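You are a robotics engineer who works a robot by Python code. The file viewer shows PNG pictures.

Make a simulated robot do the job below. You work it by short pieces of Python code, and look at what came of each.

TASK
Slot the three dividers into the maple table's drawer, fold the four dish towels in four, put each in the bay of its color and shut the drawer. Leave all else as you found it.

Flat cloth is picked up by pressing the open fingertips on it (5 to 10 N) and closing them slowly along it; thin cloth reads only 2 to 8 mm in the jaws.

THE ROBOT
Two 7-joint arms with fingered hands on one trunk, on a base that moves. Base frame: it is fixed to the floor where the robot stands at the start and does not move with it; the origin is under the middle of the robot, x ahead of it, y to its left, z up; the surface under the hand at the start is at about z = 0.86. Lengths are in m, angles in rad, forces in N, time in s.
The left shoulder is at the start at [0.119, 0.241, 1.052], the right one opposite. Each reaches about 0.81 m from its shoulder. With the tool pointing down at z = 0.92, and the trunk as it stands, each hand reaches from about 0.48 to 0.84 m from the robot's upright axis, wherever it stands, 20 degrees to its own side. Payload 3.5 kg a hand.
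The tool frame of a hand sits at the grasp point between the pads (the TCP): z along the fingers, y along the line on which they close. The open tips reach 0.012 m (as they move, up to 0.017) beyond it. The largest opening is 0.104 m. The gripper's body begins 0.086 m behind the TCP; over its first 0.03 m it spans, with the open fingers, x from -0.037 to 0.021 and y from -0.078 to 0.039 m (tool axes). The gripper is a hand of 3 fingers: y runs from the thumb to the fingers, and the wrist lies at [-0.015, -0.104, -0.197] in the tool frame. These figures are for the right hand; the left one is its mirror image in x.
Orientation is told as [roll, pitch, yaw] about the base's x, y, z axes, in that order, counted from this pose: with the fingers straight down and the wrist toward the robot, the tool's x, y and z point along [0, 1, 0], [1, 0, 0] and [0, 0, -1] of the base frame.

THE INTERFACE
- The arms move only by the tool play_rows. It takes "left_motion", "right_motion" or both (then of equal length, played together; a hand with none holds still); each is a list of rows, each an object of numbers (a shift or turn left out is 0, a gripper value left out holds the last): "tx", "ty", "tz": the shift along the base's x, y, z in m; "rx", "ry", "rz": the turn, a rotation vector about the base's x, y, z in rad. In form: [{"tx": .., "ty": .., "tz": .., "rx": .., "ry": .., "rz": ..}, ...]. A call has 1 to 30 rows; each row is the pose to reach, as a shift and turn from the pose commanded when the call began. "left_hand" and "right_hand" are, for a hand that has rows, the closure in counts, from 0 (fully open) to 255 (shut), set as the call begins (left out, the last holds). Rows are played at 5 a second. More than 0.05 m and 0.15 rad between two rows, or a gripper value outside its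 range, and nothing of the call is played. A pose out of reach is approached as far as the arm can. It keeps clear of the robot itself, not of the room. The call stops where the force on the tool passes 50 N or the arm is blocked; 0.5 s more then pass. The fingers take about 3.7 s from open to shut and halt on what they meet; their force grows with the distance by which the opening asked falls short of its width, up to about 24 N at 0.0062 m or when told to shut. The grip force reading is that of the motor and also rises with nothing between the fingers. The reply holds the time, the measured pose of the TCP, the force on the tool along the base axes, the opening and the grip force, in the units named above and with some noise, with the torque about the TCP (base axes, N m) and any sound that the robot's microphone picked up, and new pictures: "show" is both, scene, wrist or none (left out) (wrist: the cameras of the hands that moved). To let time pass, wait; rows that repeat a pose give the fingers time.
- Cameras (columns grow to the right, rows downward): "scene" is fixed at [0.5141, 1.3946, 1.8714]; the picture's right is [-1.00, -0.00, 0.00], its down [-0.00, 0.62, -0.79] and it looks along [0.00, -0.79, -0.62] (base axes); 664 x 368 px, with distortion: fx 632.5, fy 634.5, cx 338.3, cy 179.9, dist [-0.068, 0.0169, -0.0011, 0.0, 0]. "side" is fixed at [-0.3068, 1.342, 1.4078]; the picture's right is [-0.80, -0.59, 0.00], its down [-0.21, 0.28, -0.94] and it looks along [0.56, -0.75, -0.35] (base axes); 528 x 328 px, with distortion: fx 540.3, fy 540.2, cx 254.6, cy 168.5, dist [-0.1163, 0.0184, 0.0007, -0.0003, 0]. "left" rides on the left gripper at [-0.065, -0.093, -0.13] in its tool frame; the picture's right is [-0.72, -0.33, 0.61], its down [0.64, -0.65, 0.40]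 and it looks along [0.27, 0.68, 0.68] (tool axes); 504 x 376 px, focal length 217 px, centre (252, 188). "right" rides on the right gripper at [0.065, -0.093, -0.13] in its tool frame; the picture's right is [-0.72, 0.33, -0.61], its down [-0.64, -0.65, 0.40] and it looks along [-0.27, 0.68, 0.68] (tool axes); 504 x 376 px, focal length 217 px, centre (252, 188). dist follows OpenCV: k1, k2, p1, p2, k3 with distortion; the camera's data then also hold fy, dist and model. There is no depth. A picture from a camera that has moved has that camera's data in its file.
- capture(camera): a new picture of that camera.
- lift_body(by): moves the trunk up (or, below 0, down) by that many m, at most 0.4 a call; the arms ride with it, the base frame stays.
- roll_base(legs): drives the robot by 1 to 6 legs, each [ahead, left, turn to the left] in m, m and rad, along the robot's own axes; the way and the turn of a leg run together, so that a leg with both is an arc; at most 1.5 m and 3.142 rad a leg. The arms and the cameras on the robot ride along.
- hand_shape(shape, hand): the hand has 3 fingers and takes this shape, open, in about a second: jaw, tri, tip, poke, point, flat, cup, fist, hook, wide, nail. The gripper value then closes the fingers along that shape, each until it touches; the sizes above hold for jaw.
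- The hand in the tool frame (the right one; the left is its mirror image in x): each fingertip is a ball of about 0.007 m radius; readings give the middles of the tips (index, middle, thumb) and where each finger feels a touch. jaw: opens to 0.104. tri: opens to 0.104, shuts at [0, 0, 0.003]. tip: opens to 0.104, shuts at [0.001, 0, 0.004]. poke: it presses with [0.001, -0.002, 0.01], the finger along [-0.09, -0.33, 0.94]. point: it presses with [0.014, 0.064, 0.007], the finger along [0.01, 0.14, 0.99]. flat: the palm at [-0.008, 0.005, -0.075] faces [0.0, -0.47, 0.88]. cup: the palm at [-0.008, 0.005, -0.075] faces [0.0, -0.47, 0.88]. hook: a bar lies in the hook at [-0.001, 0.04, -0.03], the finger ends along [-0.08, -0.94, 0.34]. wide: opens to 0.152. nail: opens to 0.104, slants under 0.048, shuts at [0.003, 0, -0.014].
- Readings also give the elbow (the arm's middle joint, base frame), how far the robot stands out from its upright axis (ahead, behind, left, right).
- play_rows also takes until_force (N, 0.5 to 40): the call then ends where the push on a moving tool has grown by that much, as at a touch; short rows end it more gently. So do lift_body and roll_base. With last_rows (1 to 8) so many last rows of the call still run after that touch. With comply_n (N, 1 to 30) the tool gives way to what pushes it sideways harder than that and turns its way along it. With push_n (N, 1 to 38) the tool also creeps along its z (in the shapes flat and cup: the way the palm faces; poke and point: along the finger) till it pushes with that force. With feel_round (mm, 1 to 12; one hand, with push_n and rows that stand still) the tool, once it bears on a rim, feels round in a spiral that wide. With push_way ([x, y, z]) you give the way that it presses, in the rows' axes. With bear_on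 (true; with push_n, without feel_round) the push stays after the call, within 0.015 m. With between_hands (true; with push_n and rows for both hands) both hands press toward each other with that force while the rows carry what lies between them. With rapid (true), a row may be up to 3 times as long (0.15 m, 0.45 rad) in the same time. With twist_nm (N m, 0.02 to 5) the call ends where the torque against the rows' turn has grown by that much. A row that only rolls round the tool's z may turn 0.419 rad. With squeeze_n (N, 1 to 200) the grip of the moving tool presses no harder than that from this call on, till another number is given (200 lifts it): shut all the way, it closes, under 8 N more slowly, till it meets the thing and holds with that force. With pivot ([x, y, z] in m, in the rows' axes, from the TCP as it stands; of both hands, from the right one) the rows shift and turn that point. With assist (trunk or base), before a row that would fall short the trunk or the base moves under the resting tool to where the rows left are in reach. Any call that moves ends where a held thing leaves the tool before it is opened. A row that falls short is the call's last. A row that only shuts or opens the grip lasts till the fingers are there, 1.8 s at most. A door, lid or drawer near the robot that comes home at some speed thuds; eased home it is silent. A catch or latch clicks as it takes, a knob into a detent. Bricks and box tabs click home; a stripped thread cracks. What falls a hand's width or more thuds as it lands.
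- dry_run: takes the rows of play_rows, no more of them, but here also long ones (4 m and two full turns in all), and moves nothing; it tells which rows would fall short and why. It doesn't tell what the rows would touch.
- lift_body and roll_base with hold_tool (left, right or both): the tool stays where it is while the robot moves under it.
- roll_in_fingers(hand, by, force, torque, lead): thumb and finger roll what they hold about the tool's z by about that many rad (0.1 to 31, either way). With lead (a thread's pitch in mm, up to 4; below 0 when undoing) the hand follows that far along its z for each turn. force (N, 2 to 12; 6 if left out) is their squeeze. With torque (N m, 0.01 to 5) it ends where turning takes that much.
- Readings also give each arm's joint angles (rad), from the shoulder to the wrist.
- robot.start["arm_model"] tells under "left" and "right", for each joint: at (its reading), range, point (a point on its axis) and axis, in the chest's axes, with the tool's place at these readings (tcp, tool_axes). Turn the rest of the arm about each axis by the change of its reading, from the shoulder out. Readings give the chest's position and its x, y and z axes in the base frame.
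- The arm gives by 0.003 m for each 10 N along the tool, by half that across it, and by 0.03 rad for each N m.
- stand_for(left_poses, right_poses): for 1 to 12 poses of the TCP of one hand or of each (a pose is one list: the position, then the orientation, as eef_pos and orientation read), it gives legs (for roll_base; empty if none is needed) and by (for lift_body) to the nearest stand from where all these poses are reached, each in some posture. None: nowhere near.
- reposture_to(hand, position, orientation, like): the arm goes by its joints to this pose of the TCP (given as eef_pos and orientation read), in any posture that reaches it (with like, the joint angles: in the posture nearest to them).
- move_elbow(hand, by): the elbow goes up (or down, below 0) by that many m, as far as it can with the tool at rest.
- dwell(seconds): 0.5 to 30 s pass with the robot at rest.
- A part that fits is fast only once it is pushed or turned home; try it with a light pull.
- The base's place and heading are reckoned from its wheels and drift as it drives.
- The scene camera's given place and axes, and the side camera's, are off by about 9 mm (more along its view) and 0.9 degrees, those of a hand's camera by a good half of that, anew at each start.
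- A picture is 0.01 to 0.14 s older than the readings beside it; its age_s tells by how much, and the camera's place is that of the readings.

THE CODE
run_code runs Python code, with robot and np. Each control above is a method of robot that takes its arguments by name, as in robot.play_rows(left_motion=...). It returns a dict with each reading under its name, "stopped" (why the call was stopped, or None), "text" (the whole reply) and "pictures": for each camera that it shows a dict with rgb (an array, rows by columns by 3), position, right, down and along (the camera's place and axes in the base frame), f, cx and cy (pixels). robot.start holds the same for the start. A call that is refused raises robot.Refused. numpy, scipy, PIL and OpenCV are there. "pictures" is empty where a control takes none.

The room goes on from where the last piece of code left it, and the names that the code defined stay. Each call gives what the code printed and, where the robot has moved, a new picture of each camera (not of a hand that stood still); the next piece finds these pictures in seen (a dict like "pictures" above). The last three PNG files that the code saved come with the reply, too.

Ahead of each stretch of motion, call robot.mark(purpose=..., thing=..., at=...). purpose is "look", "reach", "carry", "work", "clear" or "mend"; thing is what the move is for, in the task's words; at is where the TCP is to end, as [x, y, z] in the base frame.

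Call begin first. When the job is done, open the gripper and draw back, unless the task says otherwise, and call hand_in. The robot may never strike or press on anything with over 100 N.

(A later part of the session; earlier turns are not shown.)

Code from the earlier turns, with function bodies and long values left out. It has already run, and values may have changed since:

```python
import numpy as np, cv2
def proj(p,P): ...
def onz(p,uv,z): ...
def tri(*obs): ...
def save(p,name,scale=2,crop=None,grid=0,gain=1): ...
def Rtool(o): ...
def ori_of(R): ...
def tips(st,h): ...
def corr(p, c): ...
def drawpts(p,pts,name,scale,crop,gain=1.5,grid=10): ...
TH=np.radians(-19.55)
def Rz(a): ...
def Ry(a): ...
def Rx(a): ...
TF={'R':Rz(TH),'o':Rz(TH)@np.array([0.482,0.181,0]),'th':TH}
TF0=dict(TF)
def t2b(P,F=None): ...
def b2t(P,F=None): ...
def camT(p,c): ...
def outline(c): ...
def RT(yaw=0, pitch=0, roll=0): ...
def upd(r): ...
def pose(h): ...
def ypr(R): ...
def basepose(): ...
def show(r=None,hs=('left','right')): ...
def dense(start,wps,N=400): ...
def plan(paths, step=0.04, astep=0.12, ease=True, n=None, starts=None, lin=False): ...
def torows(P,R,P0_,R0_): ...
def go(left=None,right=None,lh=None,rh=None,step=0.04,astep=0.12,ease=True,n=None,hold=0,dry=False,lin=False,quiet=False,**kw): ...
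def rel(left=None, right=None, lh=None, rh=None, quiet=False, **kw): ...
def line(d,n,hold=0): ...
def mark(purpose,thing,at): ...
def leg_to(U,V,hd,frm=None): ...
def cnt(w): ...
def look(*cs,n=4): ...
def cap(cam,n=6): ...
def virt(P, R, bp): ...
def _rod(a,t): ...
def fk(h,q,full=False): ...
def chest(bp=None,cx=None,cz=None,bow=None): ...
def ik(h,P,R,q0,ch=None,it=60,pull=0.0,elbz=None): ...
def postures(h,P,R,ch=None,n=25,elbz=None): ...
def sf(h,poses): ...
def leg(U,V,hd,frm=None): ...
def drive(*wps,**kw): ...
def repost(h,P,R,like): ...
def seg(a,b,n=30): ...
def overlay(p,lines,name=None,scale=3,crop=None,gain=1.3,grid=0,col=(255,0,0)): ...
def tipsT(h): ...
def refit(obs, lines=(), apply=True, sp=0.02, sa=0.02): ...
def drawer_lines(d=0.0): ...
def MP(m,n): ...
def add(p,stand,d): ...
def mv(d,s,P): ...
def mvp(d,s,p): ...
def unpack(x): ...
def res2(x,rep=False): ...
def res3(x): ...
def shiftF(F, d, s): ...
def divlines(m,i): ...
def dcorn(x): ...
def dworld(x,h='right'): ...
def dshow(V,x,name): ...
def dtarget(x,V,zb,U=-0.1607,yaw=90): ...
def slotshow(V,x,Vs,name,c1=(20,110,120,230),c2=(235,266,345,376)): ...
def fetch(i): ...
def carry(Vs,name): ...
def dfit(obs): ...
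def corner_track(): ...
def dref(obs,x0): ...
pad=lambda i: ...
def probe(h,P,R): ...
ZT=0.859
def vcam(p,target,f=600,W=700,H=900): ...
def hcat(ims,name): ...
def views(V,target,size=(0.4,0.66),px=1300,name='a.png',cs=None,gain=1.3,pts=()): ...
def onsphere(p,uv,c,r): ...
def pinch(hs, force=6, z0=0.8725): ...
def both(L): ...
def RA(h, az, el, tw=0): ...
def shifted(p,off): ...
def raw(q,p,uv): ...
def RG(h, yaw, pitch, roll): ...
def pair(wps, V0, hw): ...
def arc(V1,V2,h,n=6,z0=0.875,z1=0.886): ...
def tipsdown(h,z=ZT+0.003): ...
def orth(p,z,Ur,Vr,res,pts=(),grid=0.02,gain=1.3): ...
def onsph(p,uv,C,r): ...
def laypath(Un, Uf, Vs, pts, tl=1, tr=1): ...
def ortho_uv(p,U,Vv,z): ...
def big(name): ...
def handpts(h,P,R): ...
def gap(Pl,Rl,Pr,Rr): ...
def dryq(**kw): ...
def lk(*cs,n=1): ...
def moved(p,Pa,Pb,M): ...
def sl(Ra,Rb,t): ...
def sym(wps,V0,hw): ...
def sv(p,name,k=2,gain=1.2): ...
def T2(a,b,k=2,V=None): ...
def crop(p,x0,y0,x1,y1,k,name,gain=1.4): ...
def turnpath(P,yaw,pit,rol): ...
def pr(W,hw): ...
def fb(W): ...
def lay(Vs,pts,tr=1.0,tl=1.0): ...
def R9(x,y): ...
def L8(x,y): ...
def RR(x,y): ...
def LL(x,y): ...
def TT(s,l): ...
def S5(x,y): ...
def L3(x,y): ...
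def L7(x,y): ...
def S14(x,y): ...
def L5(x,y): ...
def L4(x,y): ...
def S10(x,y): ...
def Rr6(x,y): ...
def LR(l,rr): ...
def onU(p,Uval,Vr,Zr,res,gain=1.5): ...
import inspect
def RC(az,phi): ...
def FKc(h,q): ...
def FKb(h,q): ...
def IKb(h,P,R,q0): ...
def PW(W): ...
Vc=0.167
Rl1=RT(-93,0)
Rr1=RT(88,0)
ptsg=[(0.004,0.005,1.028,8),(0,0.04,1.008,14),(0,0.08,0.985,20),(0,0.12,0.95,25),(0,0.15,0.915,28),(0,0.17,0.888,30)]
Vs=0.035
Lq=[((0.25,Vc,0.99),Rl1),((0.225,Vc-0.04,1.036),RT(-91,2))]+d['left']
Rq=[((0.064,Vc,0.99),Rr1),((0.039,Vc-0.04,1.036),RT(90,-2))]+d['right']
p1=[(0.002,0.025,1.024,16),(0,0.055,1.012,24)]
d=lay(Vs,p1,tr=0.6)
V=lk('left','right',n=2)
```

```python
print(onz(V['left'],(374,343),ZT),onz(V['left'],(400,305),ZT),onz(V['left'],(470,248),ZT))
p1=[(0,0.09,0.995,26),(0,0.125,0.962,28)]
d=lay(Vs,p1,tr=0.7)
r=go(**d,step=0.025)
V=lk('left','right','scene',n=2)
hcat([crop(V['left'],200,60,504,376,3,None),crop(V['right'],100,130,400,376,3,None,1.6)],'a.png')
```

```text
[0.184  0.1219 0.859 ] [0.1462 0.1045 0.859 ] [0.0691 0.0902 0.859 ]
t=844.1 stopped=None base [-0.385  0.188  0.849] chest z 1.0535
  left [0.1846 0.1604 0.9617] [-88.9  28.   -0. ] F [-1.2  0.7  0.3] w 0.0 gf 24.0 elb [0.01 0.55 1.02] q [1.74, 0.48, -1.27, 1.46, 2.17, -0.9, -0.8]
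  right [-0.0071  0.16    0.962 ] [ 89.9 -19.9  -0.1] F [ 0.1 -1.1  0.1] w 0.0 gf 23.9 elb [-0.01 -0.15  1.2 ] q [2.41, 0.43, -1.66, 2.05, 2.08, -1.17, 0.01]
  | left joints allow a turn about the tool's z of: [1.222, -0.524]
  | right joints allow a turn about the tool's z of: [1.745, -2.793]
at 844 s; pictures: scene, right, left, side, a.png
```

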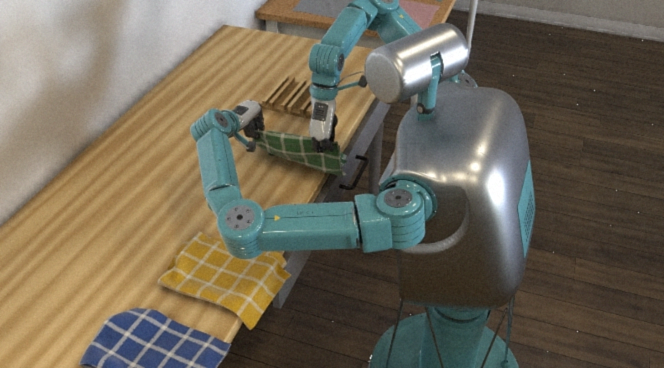

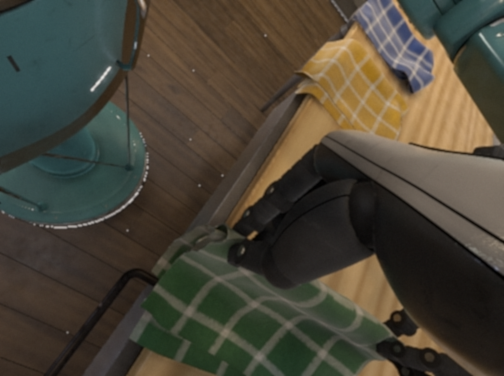

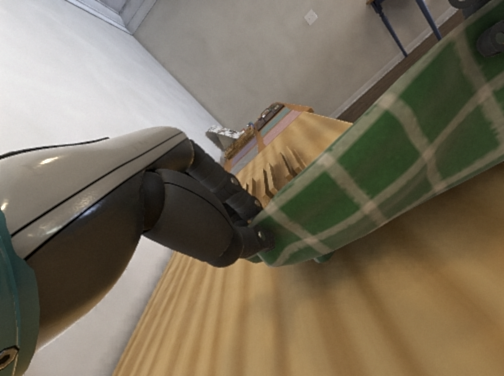

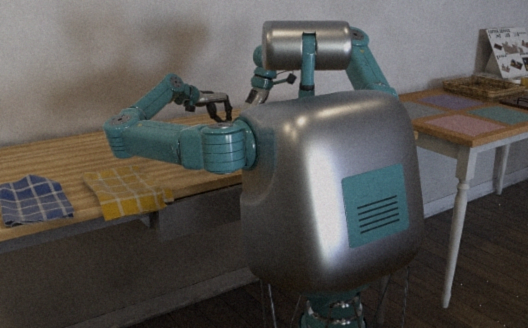

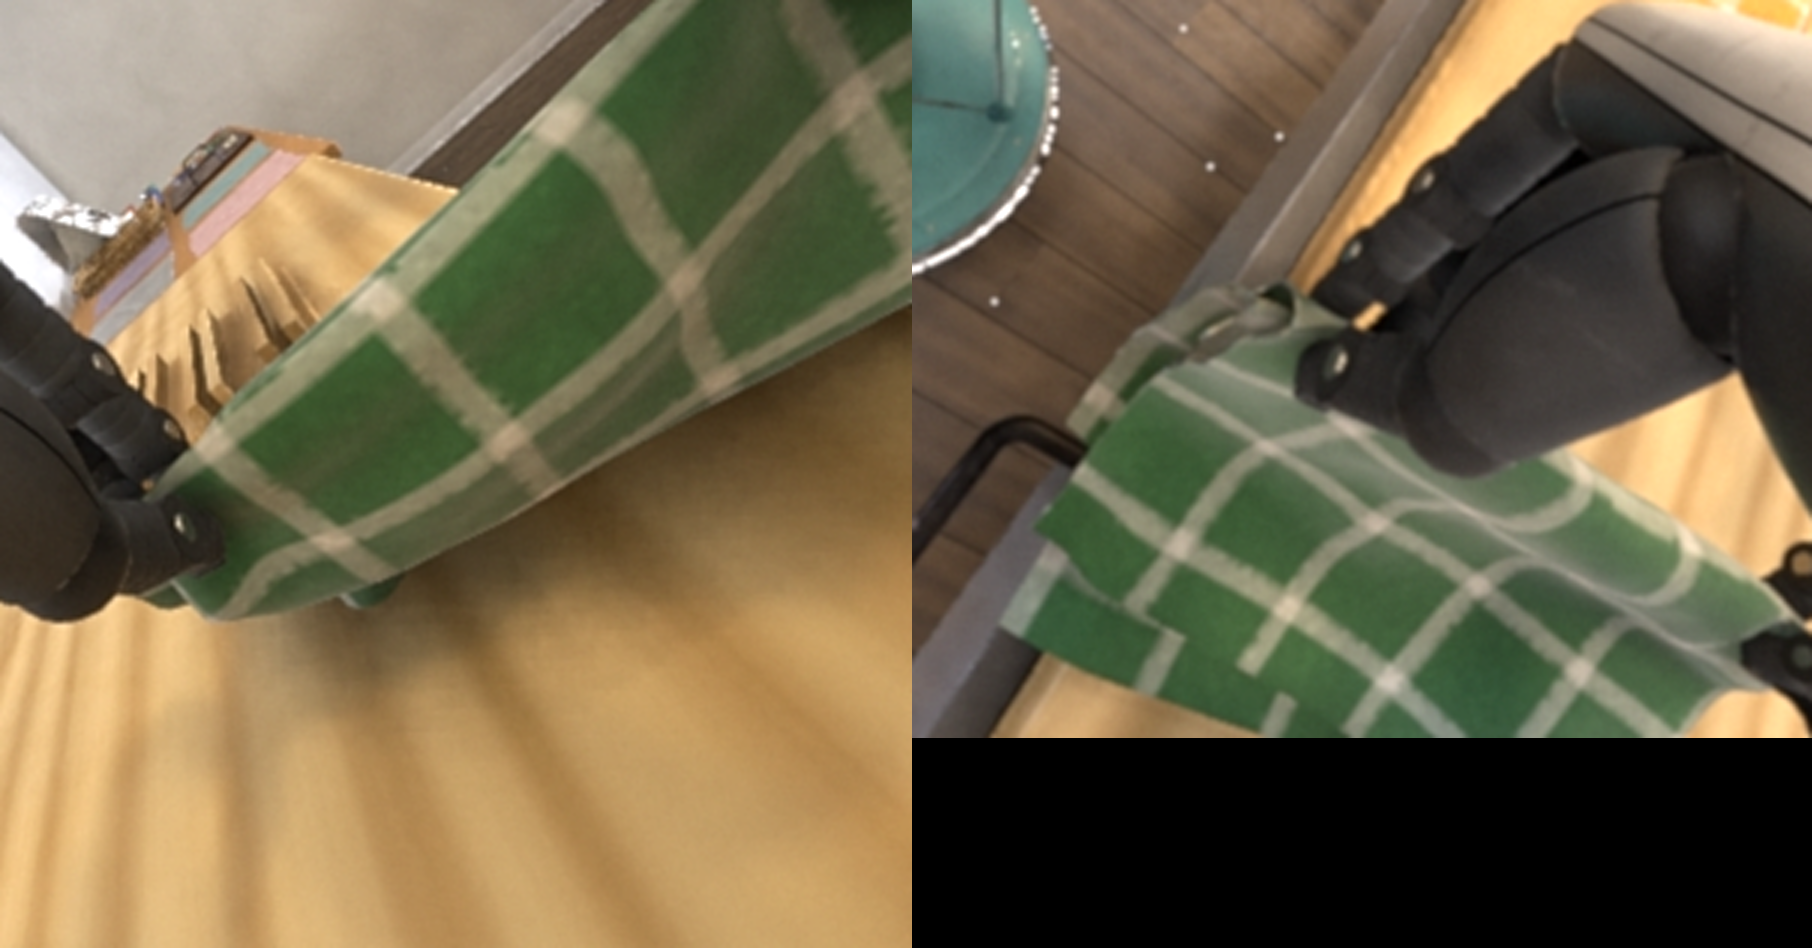

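```python
print(onz(V['left'],(322,262),ZT),onz(V['right'],(131,338),ZT),onz(V['right'],(215,375),ZT))
hcat([crop(V['scene'],230,100,370,200,7,None),crop(V['left'],260,200,400,300,7,None,2)],'a.png')
```

```text
[0.1825 0.1224 0.859 ] [-0.0084  0.0418  0.859 ] [0.0895 0.0465 0.859 ]
at 844 s; pictures: a.png
```

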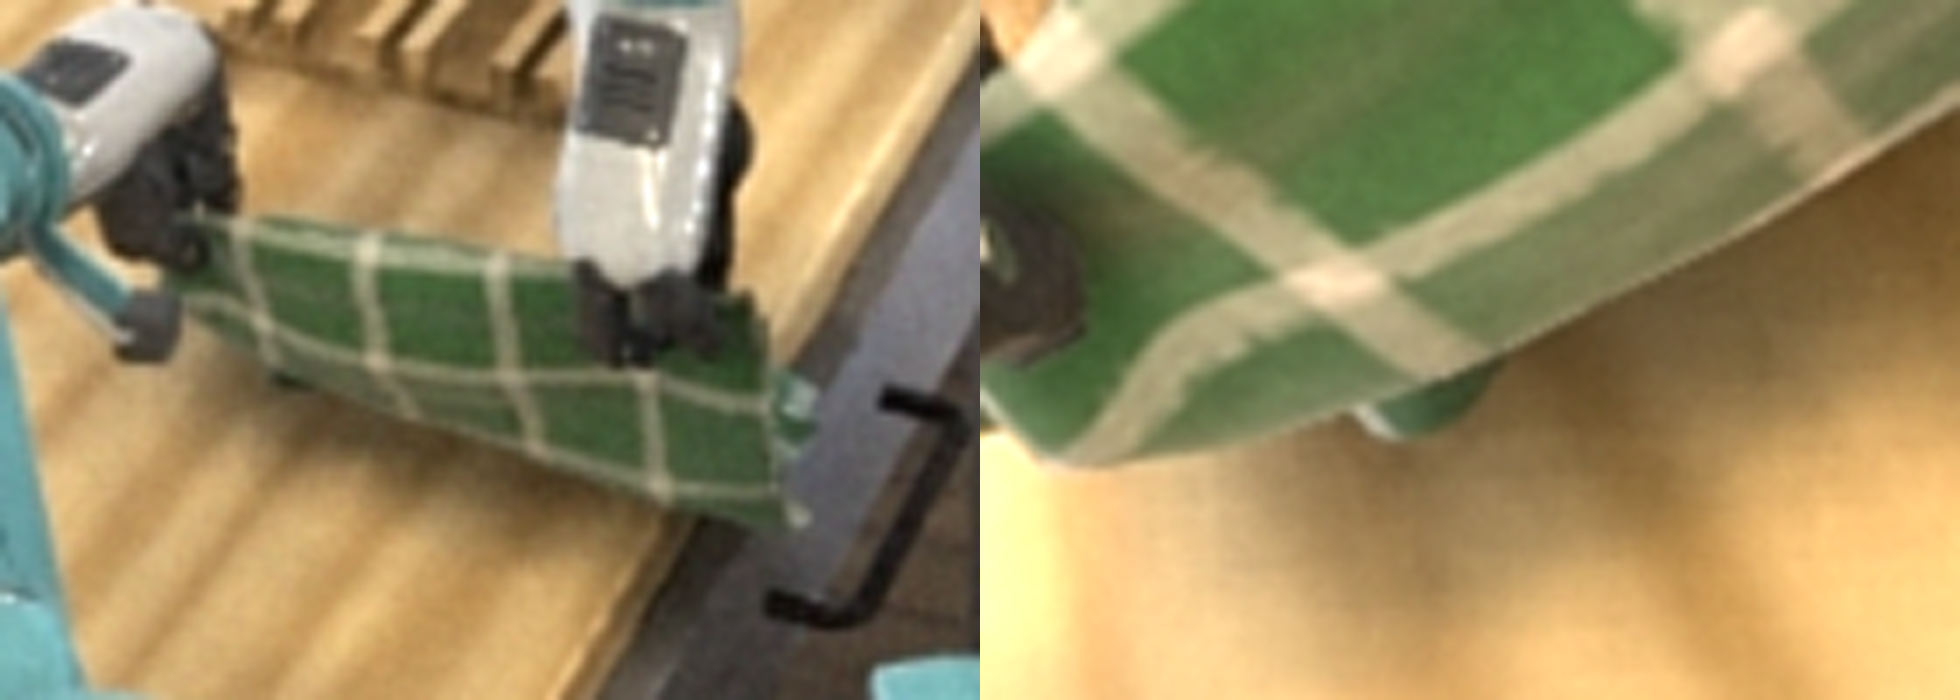

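```python
mark('work','green towel',(0.0,0.27,0.95))
p1=[(0,0.17,0.972,28),(0,0.215,0.965,28),(0,0.245,0.945,28)]
d=lay(Vs,p1,tr=0.7)
print(dryq(**d,step=0.025))
r=go(**d,step=0.025)
V=lk('left','right','scene',n=2)
hcat([crop(V['scene'],200,110,360,230,6,None),crop(V['right'],100,130,400,376,3,None,1.6)],'a.png')
```

```text
every row is in reach
t=846.3 stopped=None base [-0.385  0.188  0.849] chest z 1.0544
  left [0.1837 0.2802 0.9451] [-88.9  28.   -0. ] F [-0.6  0.5  0.2] w 0.0 gf 24.2 elb [-0.03  0.62  1.01] q [1.64, 0.74, -1.18, 1.5, 2.29, -1.08, -0.99]
  right [-0.0071  0.2795  0.9454] [ 90.5 -19.5   0.2] F [-0.4 -1.1 -0.2] w 0.0 gf 23.8 elb [ 0.01 -0.03  1.2 ] q [2.37, 0.04, -1.68, 1.74, 2.05, -1.11, 0.08]
  | left joints allow a turn about the tool's z of: [2.094, -4.189]
  | right joints allow a turn about the tool's z of: [1.047, -1.396]
at 846 s; pictures: scene, right, left, side, a.png
```

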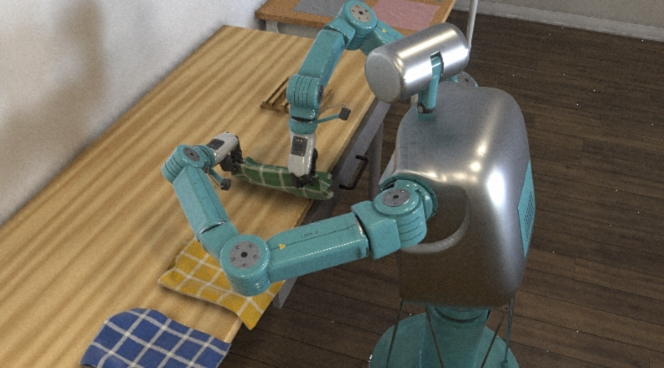

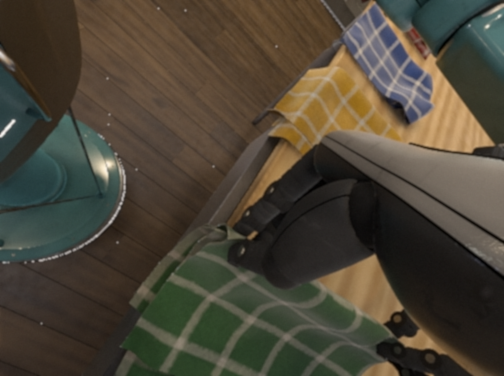

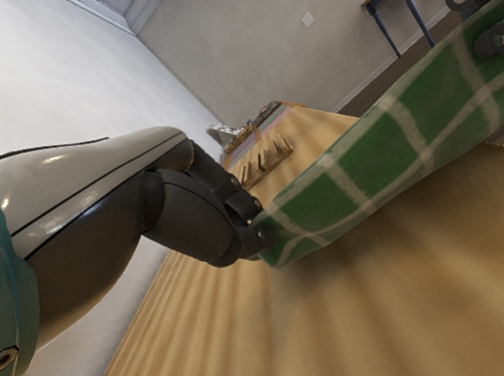

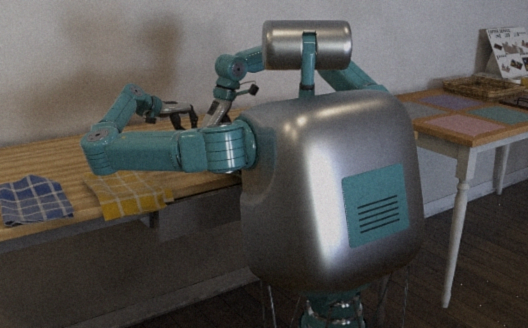

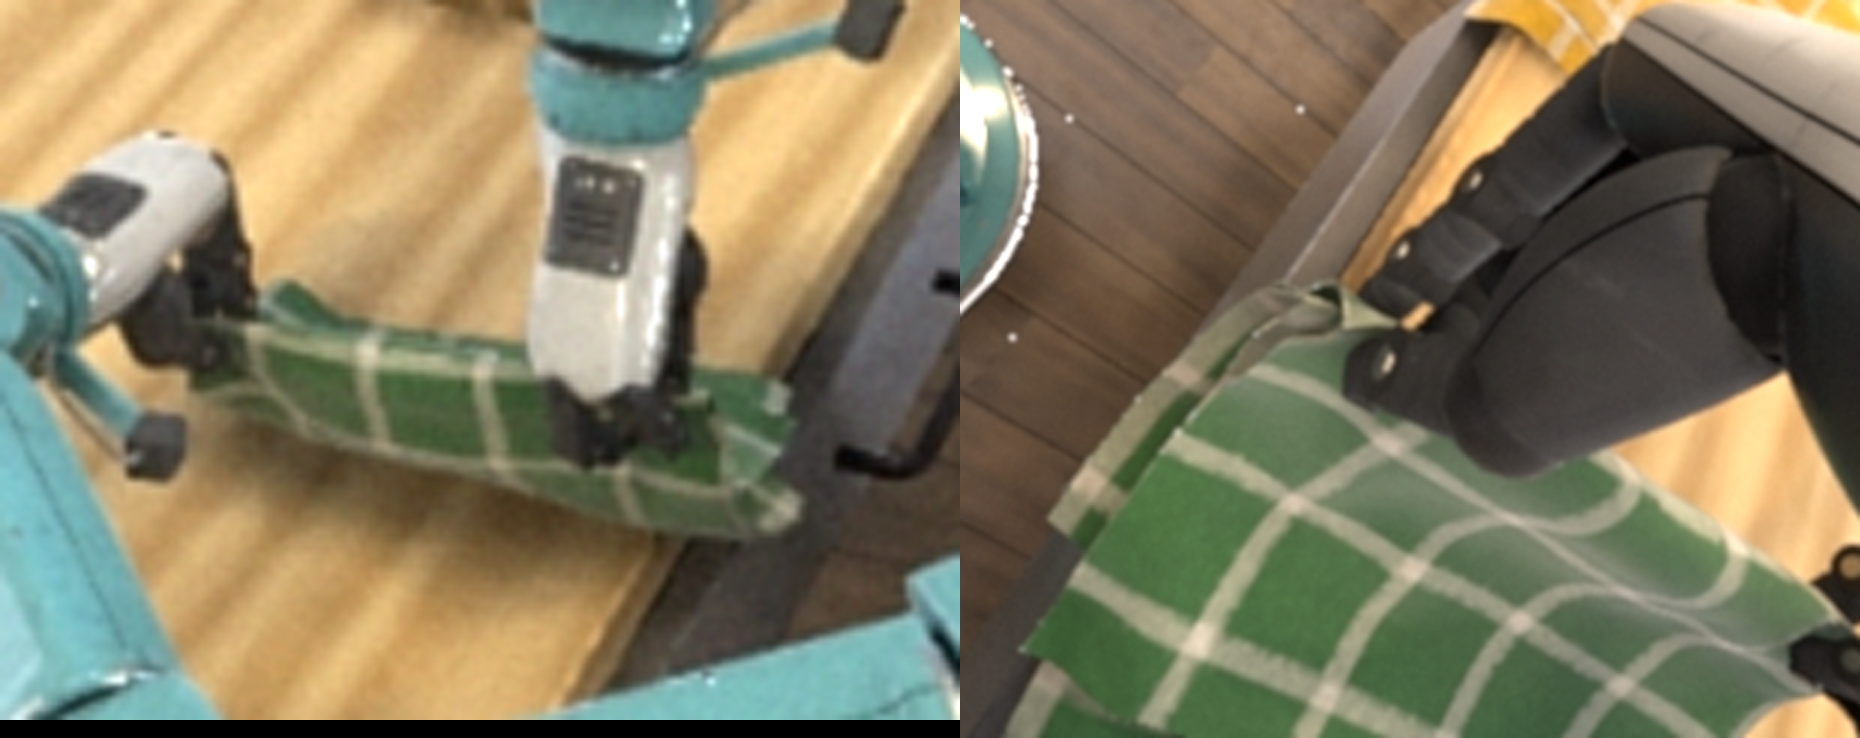

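```python
print(tri((V['right'],(130,303)),(V['scene'],(333.3,194.2))))
print(tri((V['right'],(121,346)),(V['scene'],(332,180))))
print(onz(V['right'],(130,303),0.86),onz(V['right'],(121,346),0.865))
V2_=lk('side',n=4)
hcat([crop(V['right'],100,210,250,376,5.5,None,2.2),crop(V['scene'],300,160,350,210,18,None,1.6)],'a.png')
```

```text
(array([-0.0266,  0.1837,  0.8362]), [1.3, 0.5])
(array([-0.0145,  0.1601,  0.8607]), [1.3, 0.4])
[-0.0316  0.1886  0.86  ] [-0.0165  0.1614  0.865 ]
at 846 s; pictures: a.png
```

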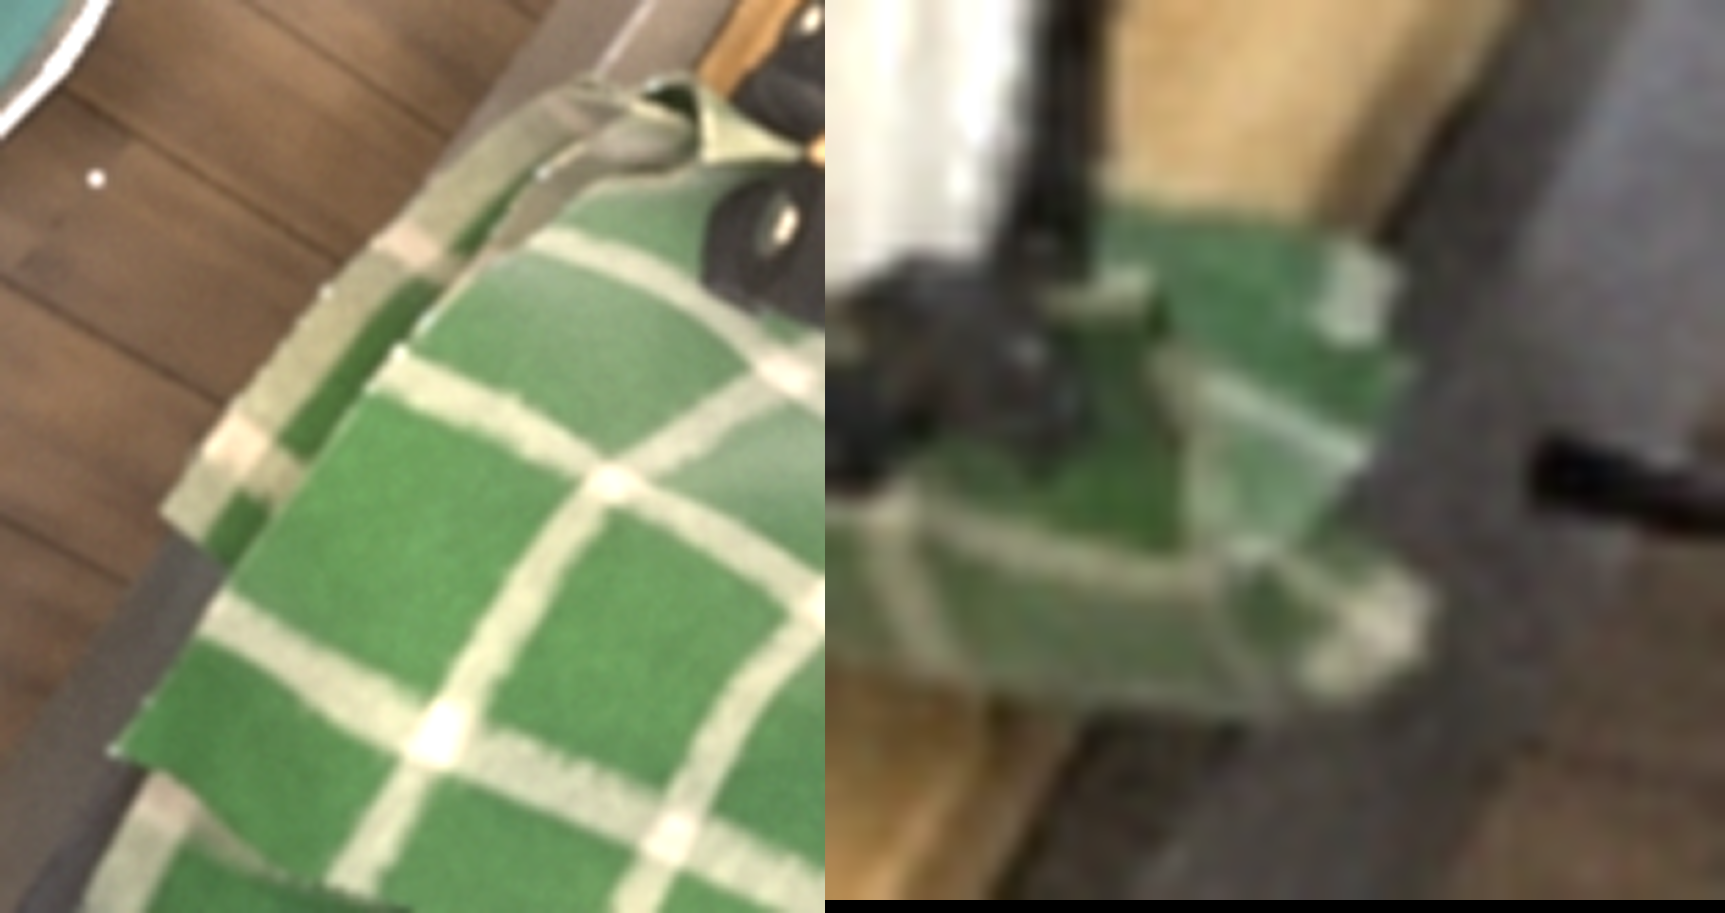

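```python
mark('work','green towel',(0.0,0.325,0.888))
p1=[(0,0.272,0.913,29),(0,0.29,0.888,30)]
d=lay(Vs,p1,tr=0.7)
p2=[(0,0.312,0.885,30),(0,0.335,0.887,28),(0,0.34,0.93,20)]
d2=lay(Vs,p2,tr=0.7)
print(dryq(left=d['left']+d2['left'],right=d['right']+d2['right'],step=0.025))
r=go(**d,step=0.02)
mark('clear','green towel',(0.0,0.375,0.93))
r=go(left=[pose('left')],right=[pose('right')],lh=cnt(0.026),rh=cnt(0.026),n=1,hold=3,quiet=True)
r=go(**d2,step=0.018)
V=lk('left','right','scene','side',n=2)
hcat([orth(V['scene'],ZT+0.006,(-0.08,0.28),(0.08,0.48),0.0006),orth(V['right'],ZT+0.006,(-0.08,0.28),(0.08,0.48),0.0006)],'a.png')
```

```text
every row is in reach
t=847.7 stopped=None base [-0.385  0.188  0.849] chest z 1.055
  left [0.1838 0.3252 0.8883] [-89.3  30.1   0.2] F [-0.5  0.5  1.3] w 0.0 gf 24.4 elb [-0.06  0.63  0.98] q [1.48, 0.82, -1.13, 1.45, 2.35, -1.12, -1.21]
  right [-0.0073  0.326   0.888 ] [ 89.8 -21.   -0.2] F [-0.5 -1.7  0.4] w 0.0 gf 24.1 elb [0.02 0.02 1.13] q [2.14, -0.13, -1.64, 1.6, 1.81, -1.18, 0.17]
  | left joints allow a turn about the tool's z of: [1.92, -0.873]
  | right joints allow a turn about the tool's z of: [1.222, -1.047]
t=851.2 stopped=None base [-0.385  0.188  0.849] chest z 1.0548
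  left [0.1838 0.3756 0.9302] [-88.9  20.1   0. ] F [-0.5  0.8  0. ] w 0.0262 gf 0.0 elb [-0.06  0.65  1.02] q [1.68, 0.88, -1.19, 1.43, 2.28, -1.28, -1.08]
  right [-0.007   0.3753  0.9303] [ 89.8 -14.1   0.1] F [ 0.3 -0.5 -0.7] w 0.0275 gf 0.2 elb [0.01 0.04 1.13] q [2.15, -0.21, -1.52, 1.46, 1.8, -1.19, 0.14]
  | left joints allow a turn about the tool's z of: [1.745, -4.189]
  | right joints allow a turn about the tool's z of: [1.047, -0.698]
at 851 s; pictures: scene, right, left, side, a.png
```

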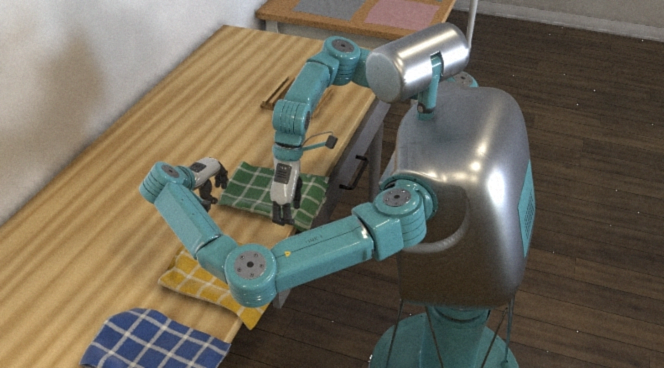

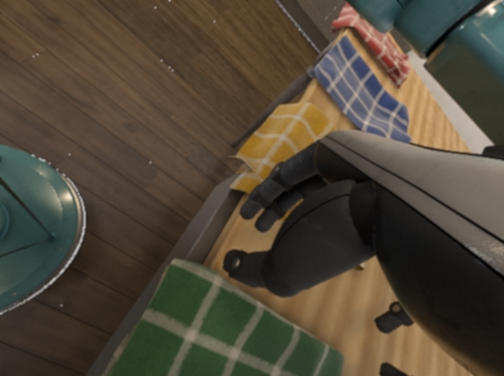

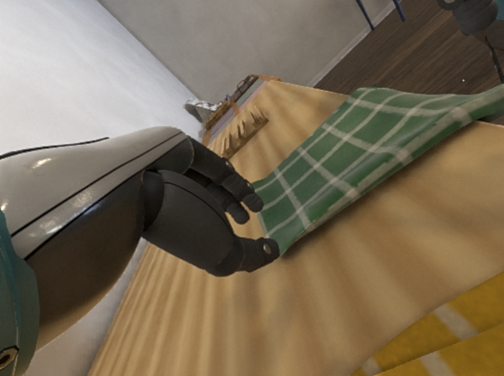

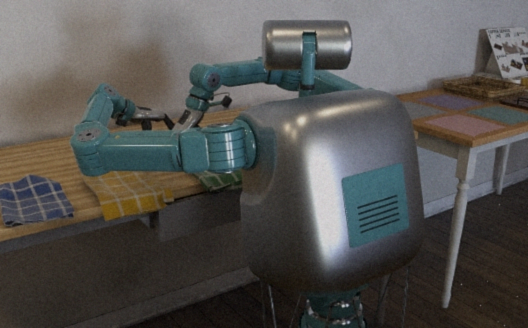

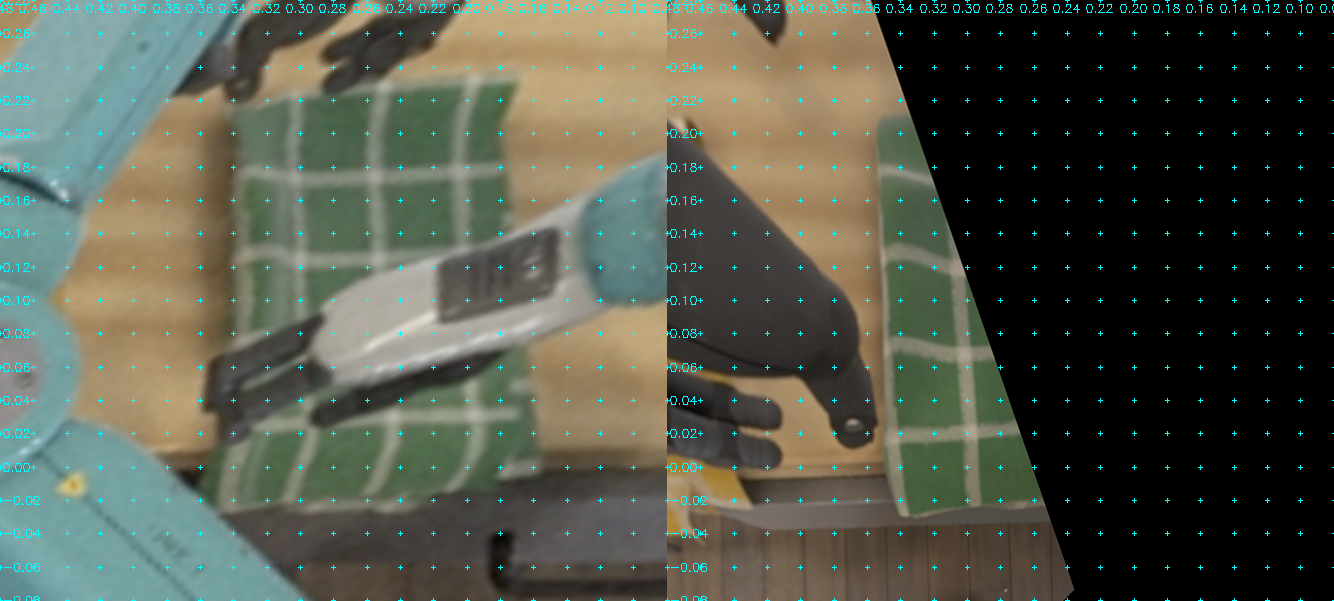

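```python
mark('reach','drawer',(-0.13,0.0,0.80))
Pl,Rl=pose('left');Pr,Rr=pose('right')
Lw=[((0.185,0.41,0.99),RT(-55,28)),((0.19,0.43,1.02),RT(-15,42))]
Rw=[((0.06,0.25,1.0),RT(55,10)),((0.20,0.02,1.0),RT(5,45))]
print(dryq(left=Lw,right=Rw),[gap(np.array(a[0]),a[1],np.array(b[0]),b[1]) for a,b in zip(Lw,Rw)])
r=go(left=Lw,right=Rw,rh=cnt(0.036),lh=cnt(0.05))
VG=lk('left','right','scene',n=2)
r=drive((-0.815,0.197,0))
V=lk('left','right','scene','side',n=2)
hcat([orth(V['scene'],ZT+0.006,(-0.1,0.30),(0.08,0.7),0.0007),orth(V['side'],ZT+0.006,(-0.1,0.30),(0.08,0.7),0.0007)],'a.png')
```

```text
every row is in reach [(np.float64(0.138), 1, 1), (np.float64(0.288), 6, 6)]
t=854.9 stopped=None base [-0.385  0.188  0.849] chest z 1.0555
  left [0.1899 0.4295 1.0195] [-15.1  42.1  -0.2] F [ 0.4 -0.5 -0.3] w 0.0483 gf 0.1 elb [-0.18  0.72  1.04] q [1.65, 1.34, -1.16, 2.37, 0.56, -0.84, 1.14]
  right [0.2001 0.0198 0.9992] [ 5.1 45.  -0. ] F [-2.1  0.5 -2.5] w 0.0363 gf 0.0 elb [-0.07 -0.29  1.08] q [2.02, 1.0, -1.69, 2.45, 0.21, -1.36, 1.6]
  | left joints allow a turn about the tool's z of: [0.349, -1.92]
  | right joints allow a turn about the tool's z of: [1.396, -1.047]
t=857.7 stopped=None base [-0.808  0.197  0.219] chest z 1.0554
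  left [-0.2341  0.431   1.0199] [-15.7  42.   -0.1] F [ 0.2 -0.2 -0.3] w 0.0483 gf 0.0 elb [-0.6   0.72  1.04] q [1.65, 1.34, -1.16, 2.37, 0.56, -0.84, 1.14]
  right [-0.2282  0.0214  0.9997] [ 4.7 45.  -0.1] F [-2.3  0.2 -3.8] w 0.0363 gf 0.0 elb [-0.5  -0.28  1.08] q [2.03, 1.0, -1.69, 2.45, 0.21, -1.36, 1.6]
at 858 s; pictures: scene, right, left, side, a.png
```

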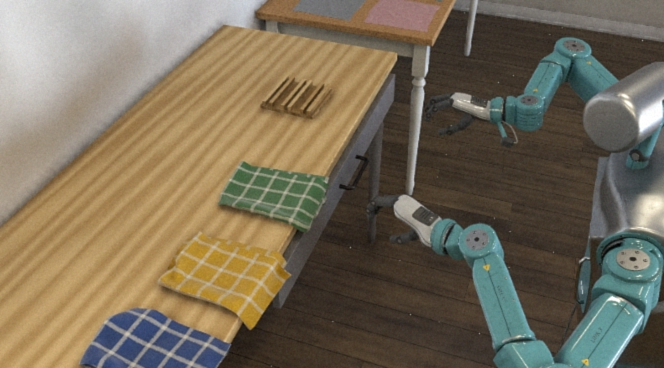

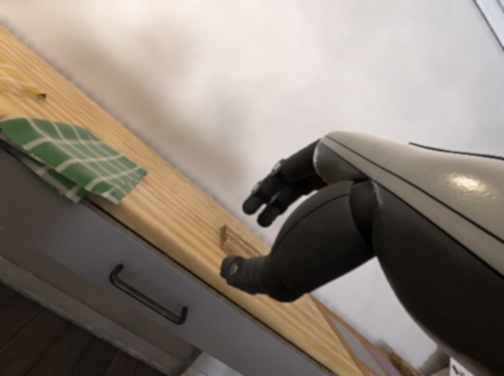

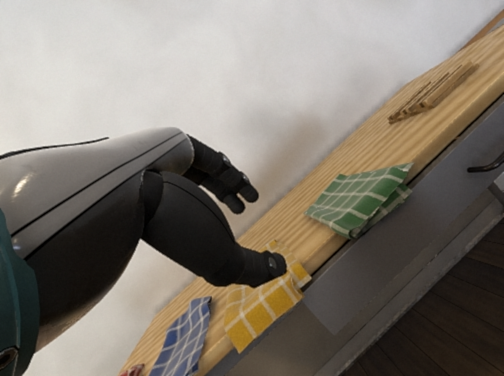

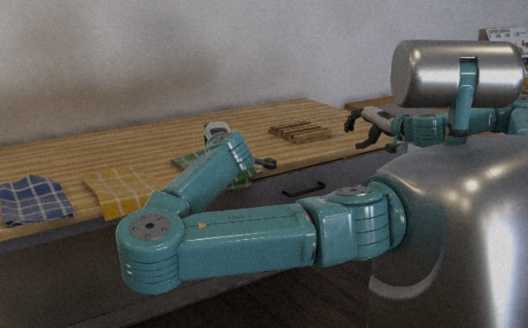

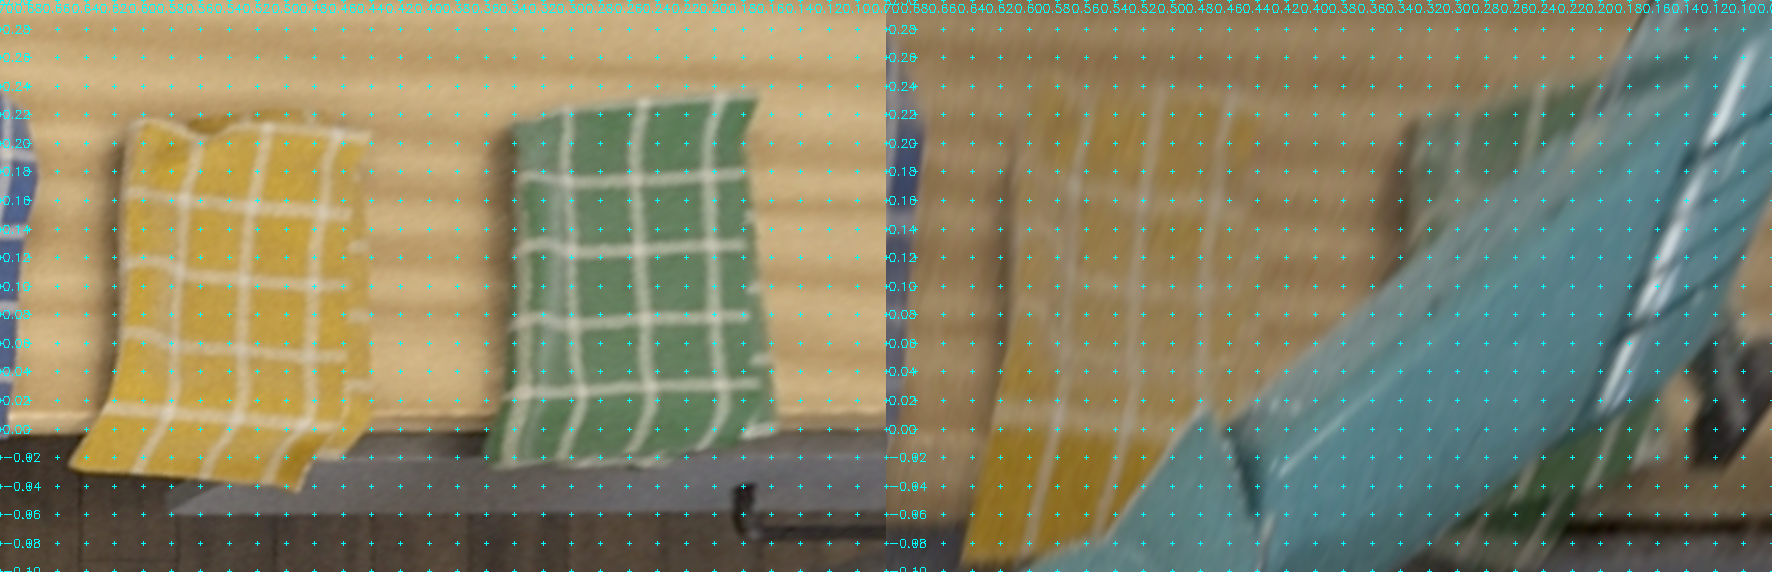

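```python
def dp(p,P,x0,y0,x1,y1,k,gain=2.0):
    im=crop(p,x0,y0,x1,y1,k,None,gain).copy()
    for q in P:
        u,v=np.asarray(proj(p,np.array(q))).ravel()[:2]
        cv2.circle(im,(int((u-x0+0.5)*k),int((v-y0+0.5)*k)),4,(255,0,0),1)
    return im
HP=[(-0.056,0.06,0.775),(-0.056,-0.06,0.775),(-0.056,0,0.775),(-0.017,0.06,0.775),(-0.017,-0.06,0.775)]+[(0,v,ZT) for v in (-0.2,-0.1,0,0.1,0.4)]+[(-0.017,v,0.8255) for v in (-0.2,-0.1,0,0.1,0.2,0.3,0.4,0.476)]
hcat([dp(V['right'],HP,60,190,240,350,5),dp(V['left'],HP,304,100,504,260,5)],'a.png')
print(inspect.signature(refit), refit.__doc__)
```

```text
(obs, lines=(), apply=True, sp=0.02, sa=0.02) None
at 858 s; pictures: a.png
```

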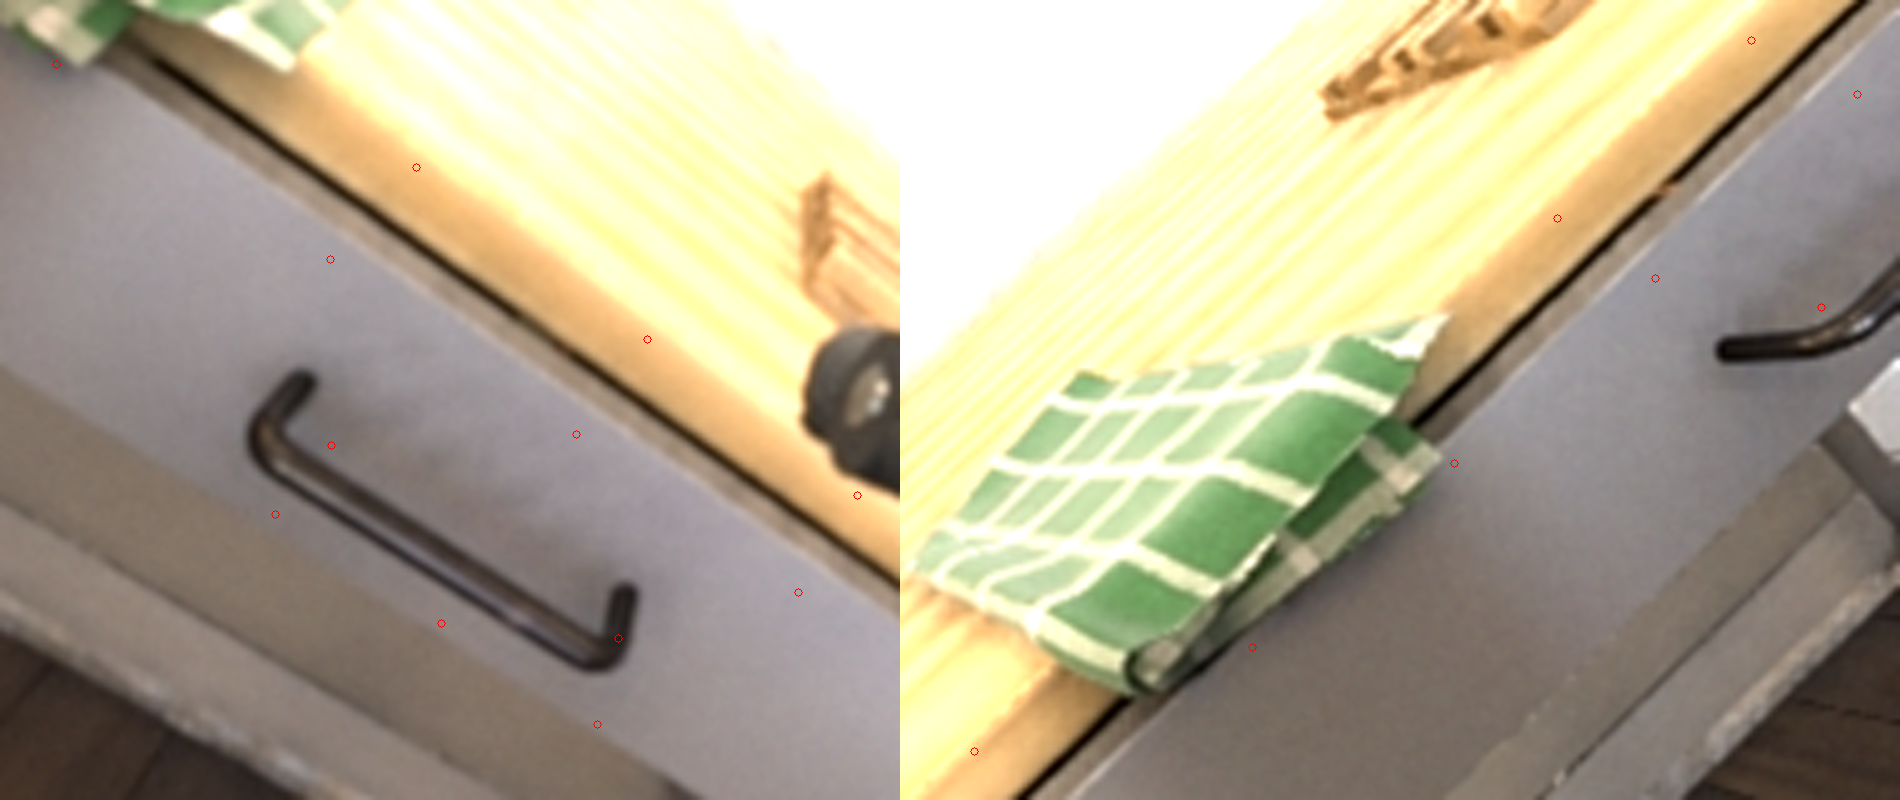

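```python
print(tri((V['right'],(120.1,265.5)),(V['left'],(468.9,169.5))))
print(tri((V['right'],(110.6,280)),(V['left'],(491,168.5))))
for uv in [(120.1,265.5),(184.5,307.9),(110.5,280),(181,324)]: print(onz(V['right'],uv,0.775))
# panel top outer edge, table edge
for uv in [(60+300/5,190+210/5),(60+800/5,190+548/5)]: print('panel',onz(V['right'],uv,0.8255))
for uv in [(304+(1700-900)/5,100+205/5),(304+(1200-900)/5,100+680/5)]: print('panel',onz(V['left'],uv,0.8255))
print([k for k in ('TF','TH','TF0','B0','T0')], TF, TH)
```

```text
(array([0.0016, 0.0816, 0.7751]), [0.2, 0.2])
(array([-0.0312,  0.0768,  0.7701]), [0.6, 0.6])
[0.0024 0.0816 0.775 ]
[ 0.0063 -0.0583  0.775 ]
[-0.0393  0.0768  0.775 ]
[-0.034  -0.0591  0.775 ]
panel [-0.0035  0.1179  0.8255]
panel [ 0.0088 -0.1017  0.8255]
panel [-0.0031  0.0577  0.8255]
panel [-0.0117  0.3207  0.8255]
['TF', 'TH', 'TF0', 'B0', 'T0'] {'R': array([[ 0.9474,  0.3201,  0.    ],
       [-0.3201,  0.9474, -0.    ],
       [-0.    ,  0.    ,  1.    ]]), 'o': array([0.5193, 0.0185, 0.    ]), 'th': np.float64(-0.32581717950606637)} -0.34121186876489146
at 858 s; pictures: none, as the robot has not moved
```

```python
import dis
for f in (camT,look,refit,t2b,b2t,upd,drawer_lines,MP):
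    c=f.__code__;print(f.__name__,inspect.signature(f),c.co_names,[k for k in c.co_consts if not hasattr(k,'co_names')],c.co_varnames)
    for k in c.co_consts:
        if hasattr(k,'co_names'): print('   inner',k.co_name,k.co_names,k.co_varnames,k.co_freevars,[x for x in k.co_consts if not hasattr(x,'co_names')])
print(TF0)
```

```text
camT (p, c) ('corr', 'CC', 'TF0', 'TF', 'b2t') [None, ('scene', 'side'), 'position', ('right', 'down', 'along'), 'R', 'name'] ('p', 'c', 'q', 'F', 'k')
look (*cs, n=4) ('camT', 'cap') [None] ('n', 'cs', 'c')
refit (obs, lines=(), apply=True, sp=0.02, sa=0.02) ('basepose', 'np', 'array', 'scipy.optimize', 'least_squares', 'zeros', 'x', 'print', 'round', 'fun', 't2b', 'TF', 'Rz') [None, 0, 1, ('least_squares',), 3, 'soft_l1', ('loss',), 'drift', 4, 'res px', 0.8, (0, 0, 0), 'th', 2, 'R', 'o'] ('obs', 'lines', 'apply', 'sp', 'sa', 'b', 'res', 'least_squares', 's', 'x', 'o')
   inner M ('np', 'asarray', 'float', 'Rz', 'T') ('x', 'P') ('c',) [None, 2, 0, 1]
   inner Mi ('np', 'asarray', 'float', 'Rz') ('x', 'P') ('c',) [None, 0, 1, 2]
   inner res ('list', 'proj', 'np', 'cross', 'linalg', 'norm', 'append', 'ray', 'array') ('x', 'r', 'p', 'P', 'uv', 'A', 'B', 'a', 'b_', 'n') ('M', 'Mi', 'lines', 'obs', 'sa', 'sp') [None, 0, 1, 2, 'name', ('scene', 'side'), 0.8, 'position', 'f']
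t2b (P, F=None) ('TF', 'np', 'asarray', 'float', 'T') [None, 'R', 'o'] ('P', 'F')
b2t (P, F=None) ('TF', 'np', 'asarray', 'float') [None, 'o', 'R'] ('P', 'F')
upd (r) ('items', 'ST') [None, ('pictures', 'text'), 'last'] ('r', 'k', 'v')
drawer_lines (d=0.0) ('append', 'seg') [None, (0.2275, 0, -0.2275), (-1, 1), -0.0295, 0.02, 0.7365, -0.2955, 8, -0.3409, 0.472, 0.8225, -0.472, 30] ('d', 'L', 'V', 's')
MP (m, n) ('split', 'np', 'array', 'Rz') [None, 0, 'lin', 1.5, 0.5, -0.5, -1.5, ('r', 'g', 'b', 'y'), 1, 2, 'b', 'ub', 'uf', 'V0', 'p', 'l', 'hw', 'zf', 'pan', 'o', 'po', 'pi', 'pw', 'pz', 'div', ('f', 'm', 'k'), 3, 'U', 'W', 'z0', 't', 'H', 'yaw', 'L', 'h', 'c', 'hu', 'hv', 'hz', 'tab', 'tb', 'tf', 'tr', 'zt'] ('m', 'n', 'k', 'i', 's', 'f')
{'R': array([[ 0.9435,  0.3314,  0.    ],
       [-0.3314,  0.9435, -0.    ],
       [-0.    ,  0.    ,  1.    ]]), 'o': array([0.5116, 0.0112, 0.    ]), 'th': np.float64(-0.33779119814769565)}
at 858 s; pictures: none, as the robot has not moved
```

```python
hcat([crop(V['right'],40,170,260,340,4,None,1.1),crop(V['left'],280,80,504,290,4,None,1.1)],'a.png')
hcat([orth(V['right'],ZT-0.001,(-0.06,0.08),(-0.3,0.2),0.0005,gain=1.0)],'b.png')
hcat([orth(V['left'],ZT-0.001,(-0.06,0.08),(-0.1,0.7),0.0005,gain=1.0)],'c.png')
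```

```text
at 858 s; pictures: a.png, b.png, c.png
```

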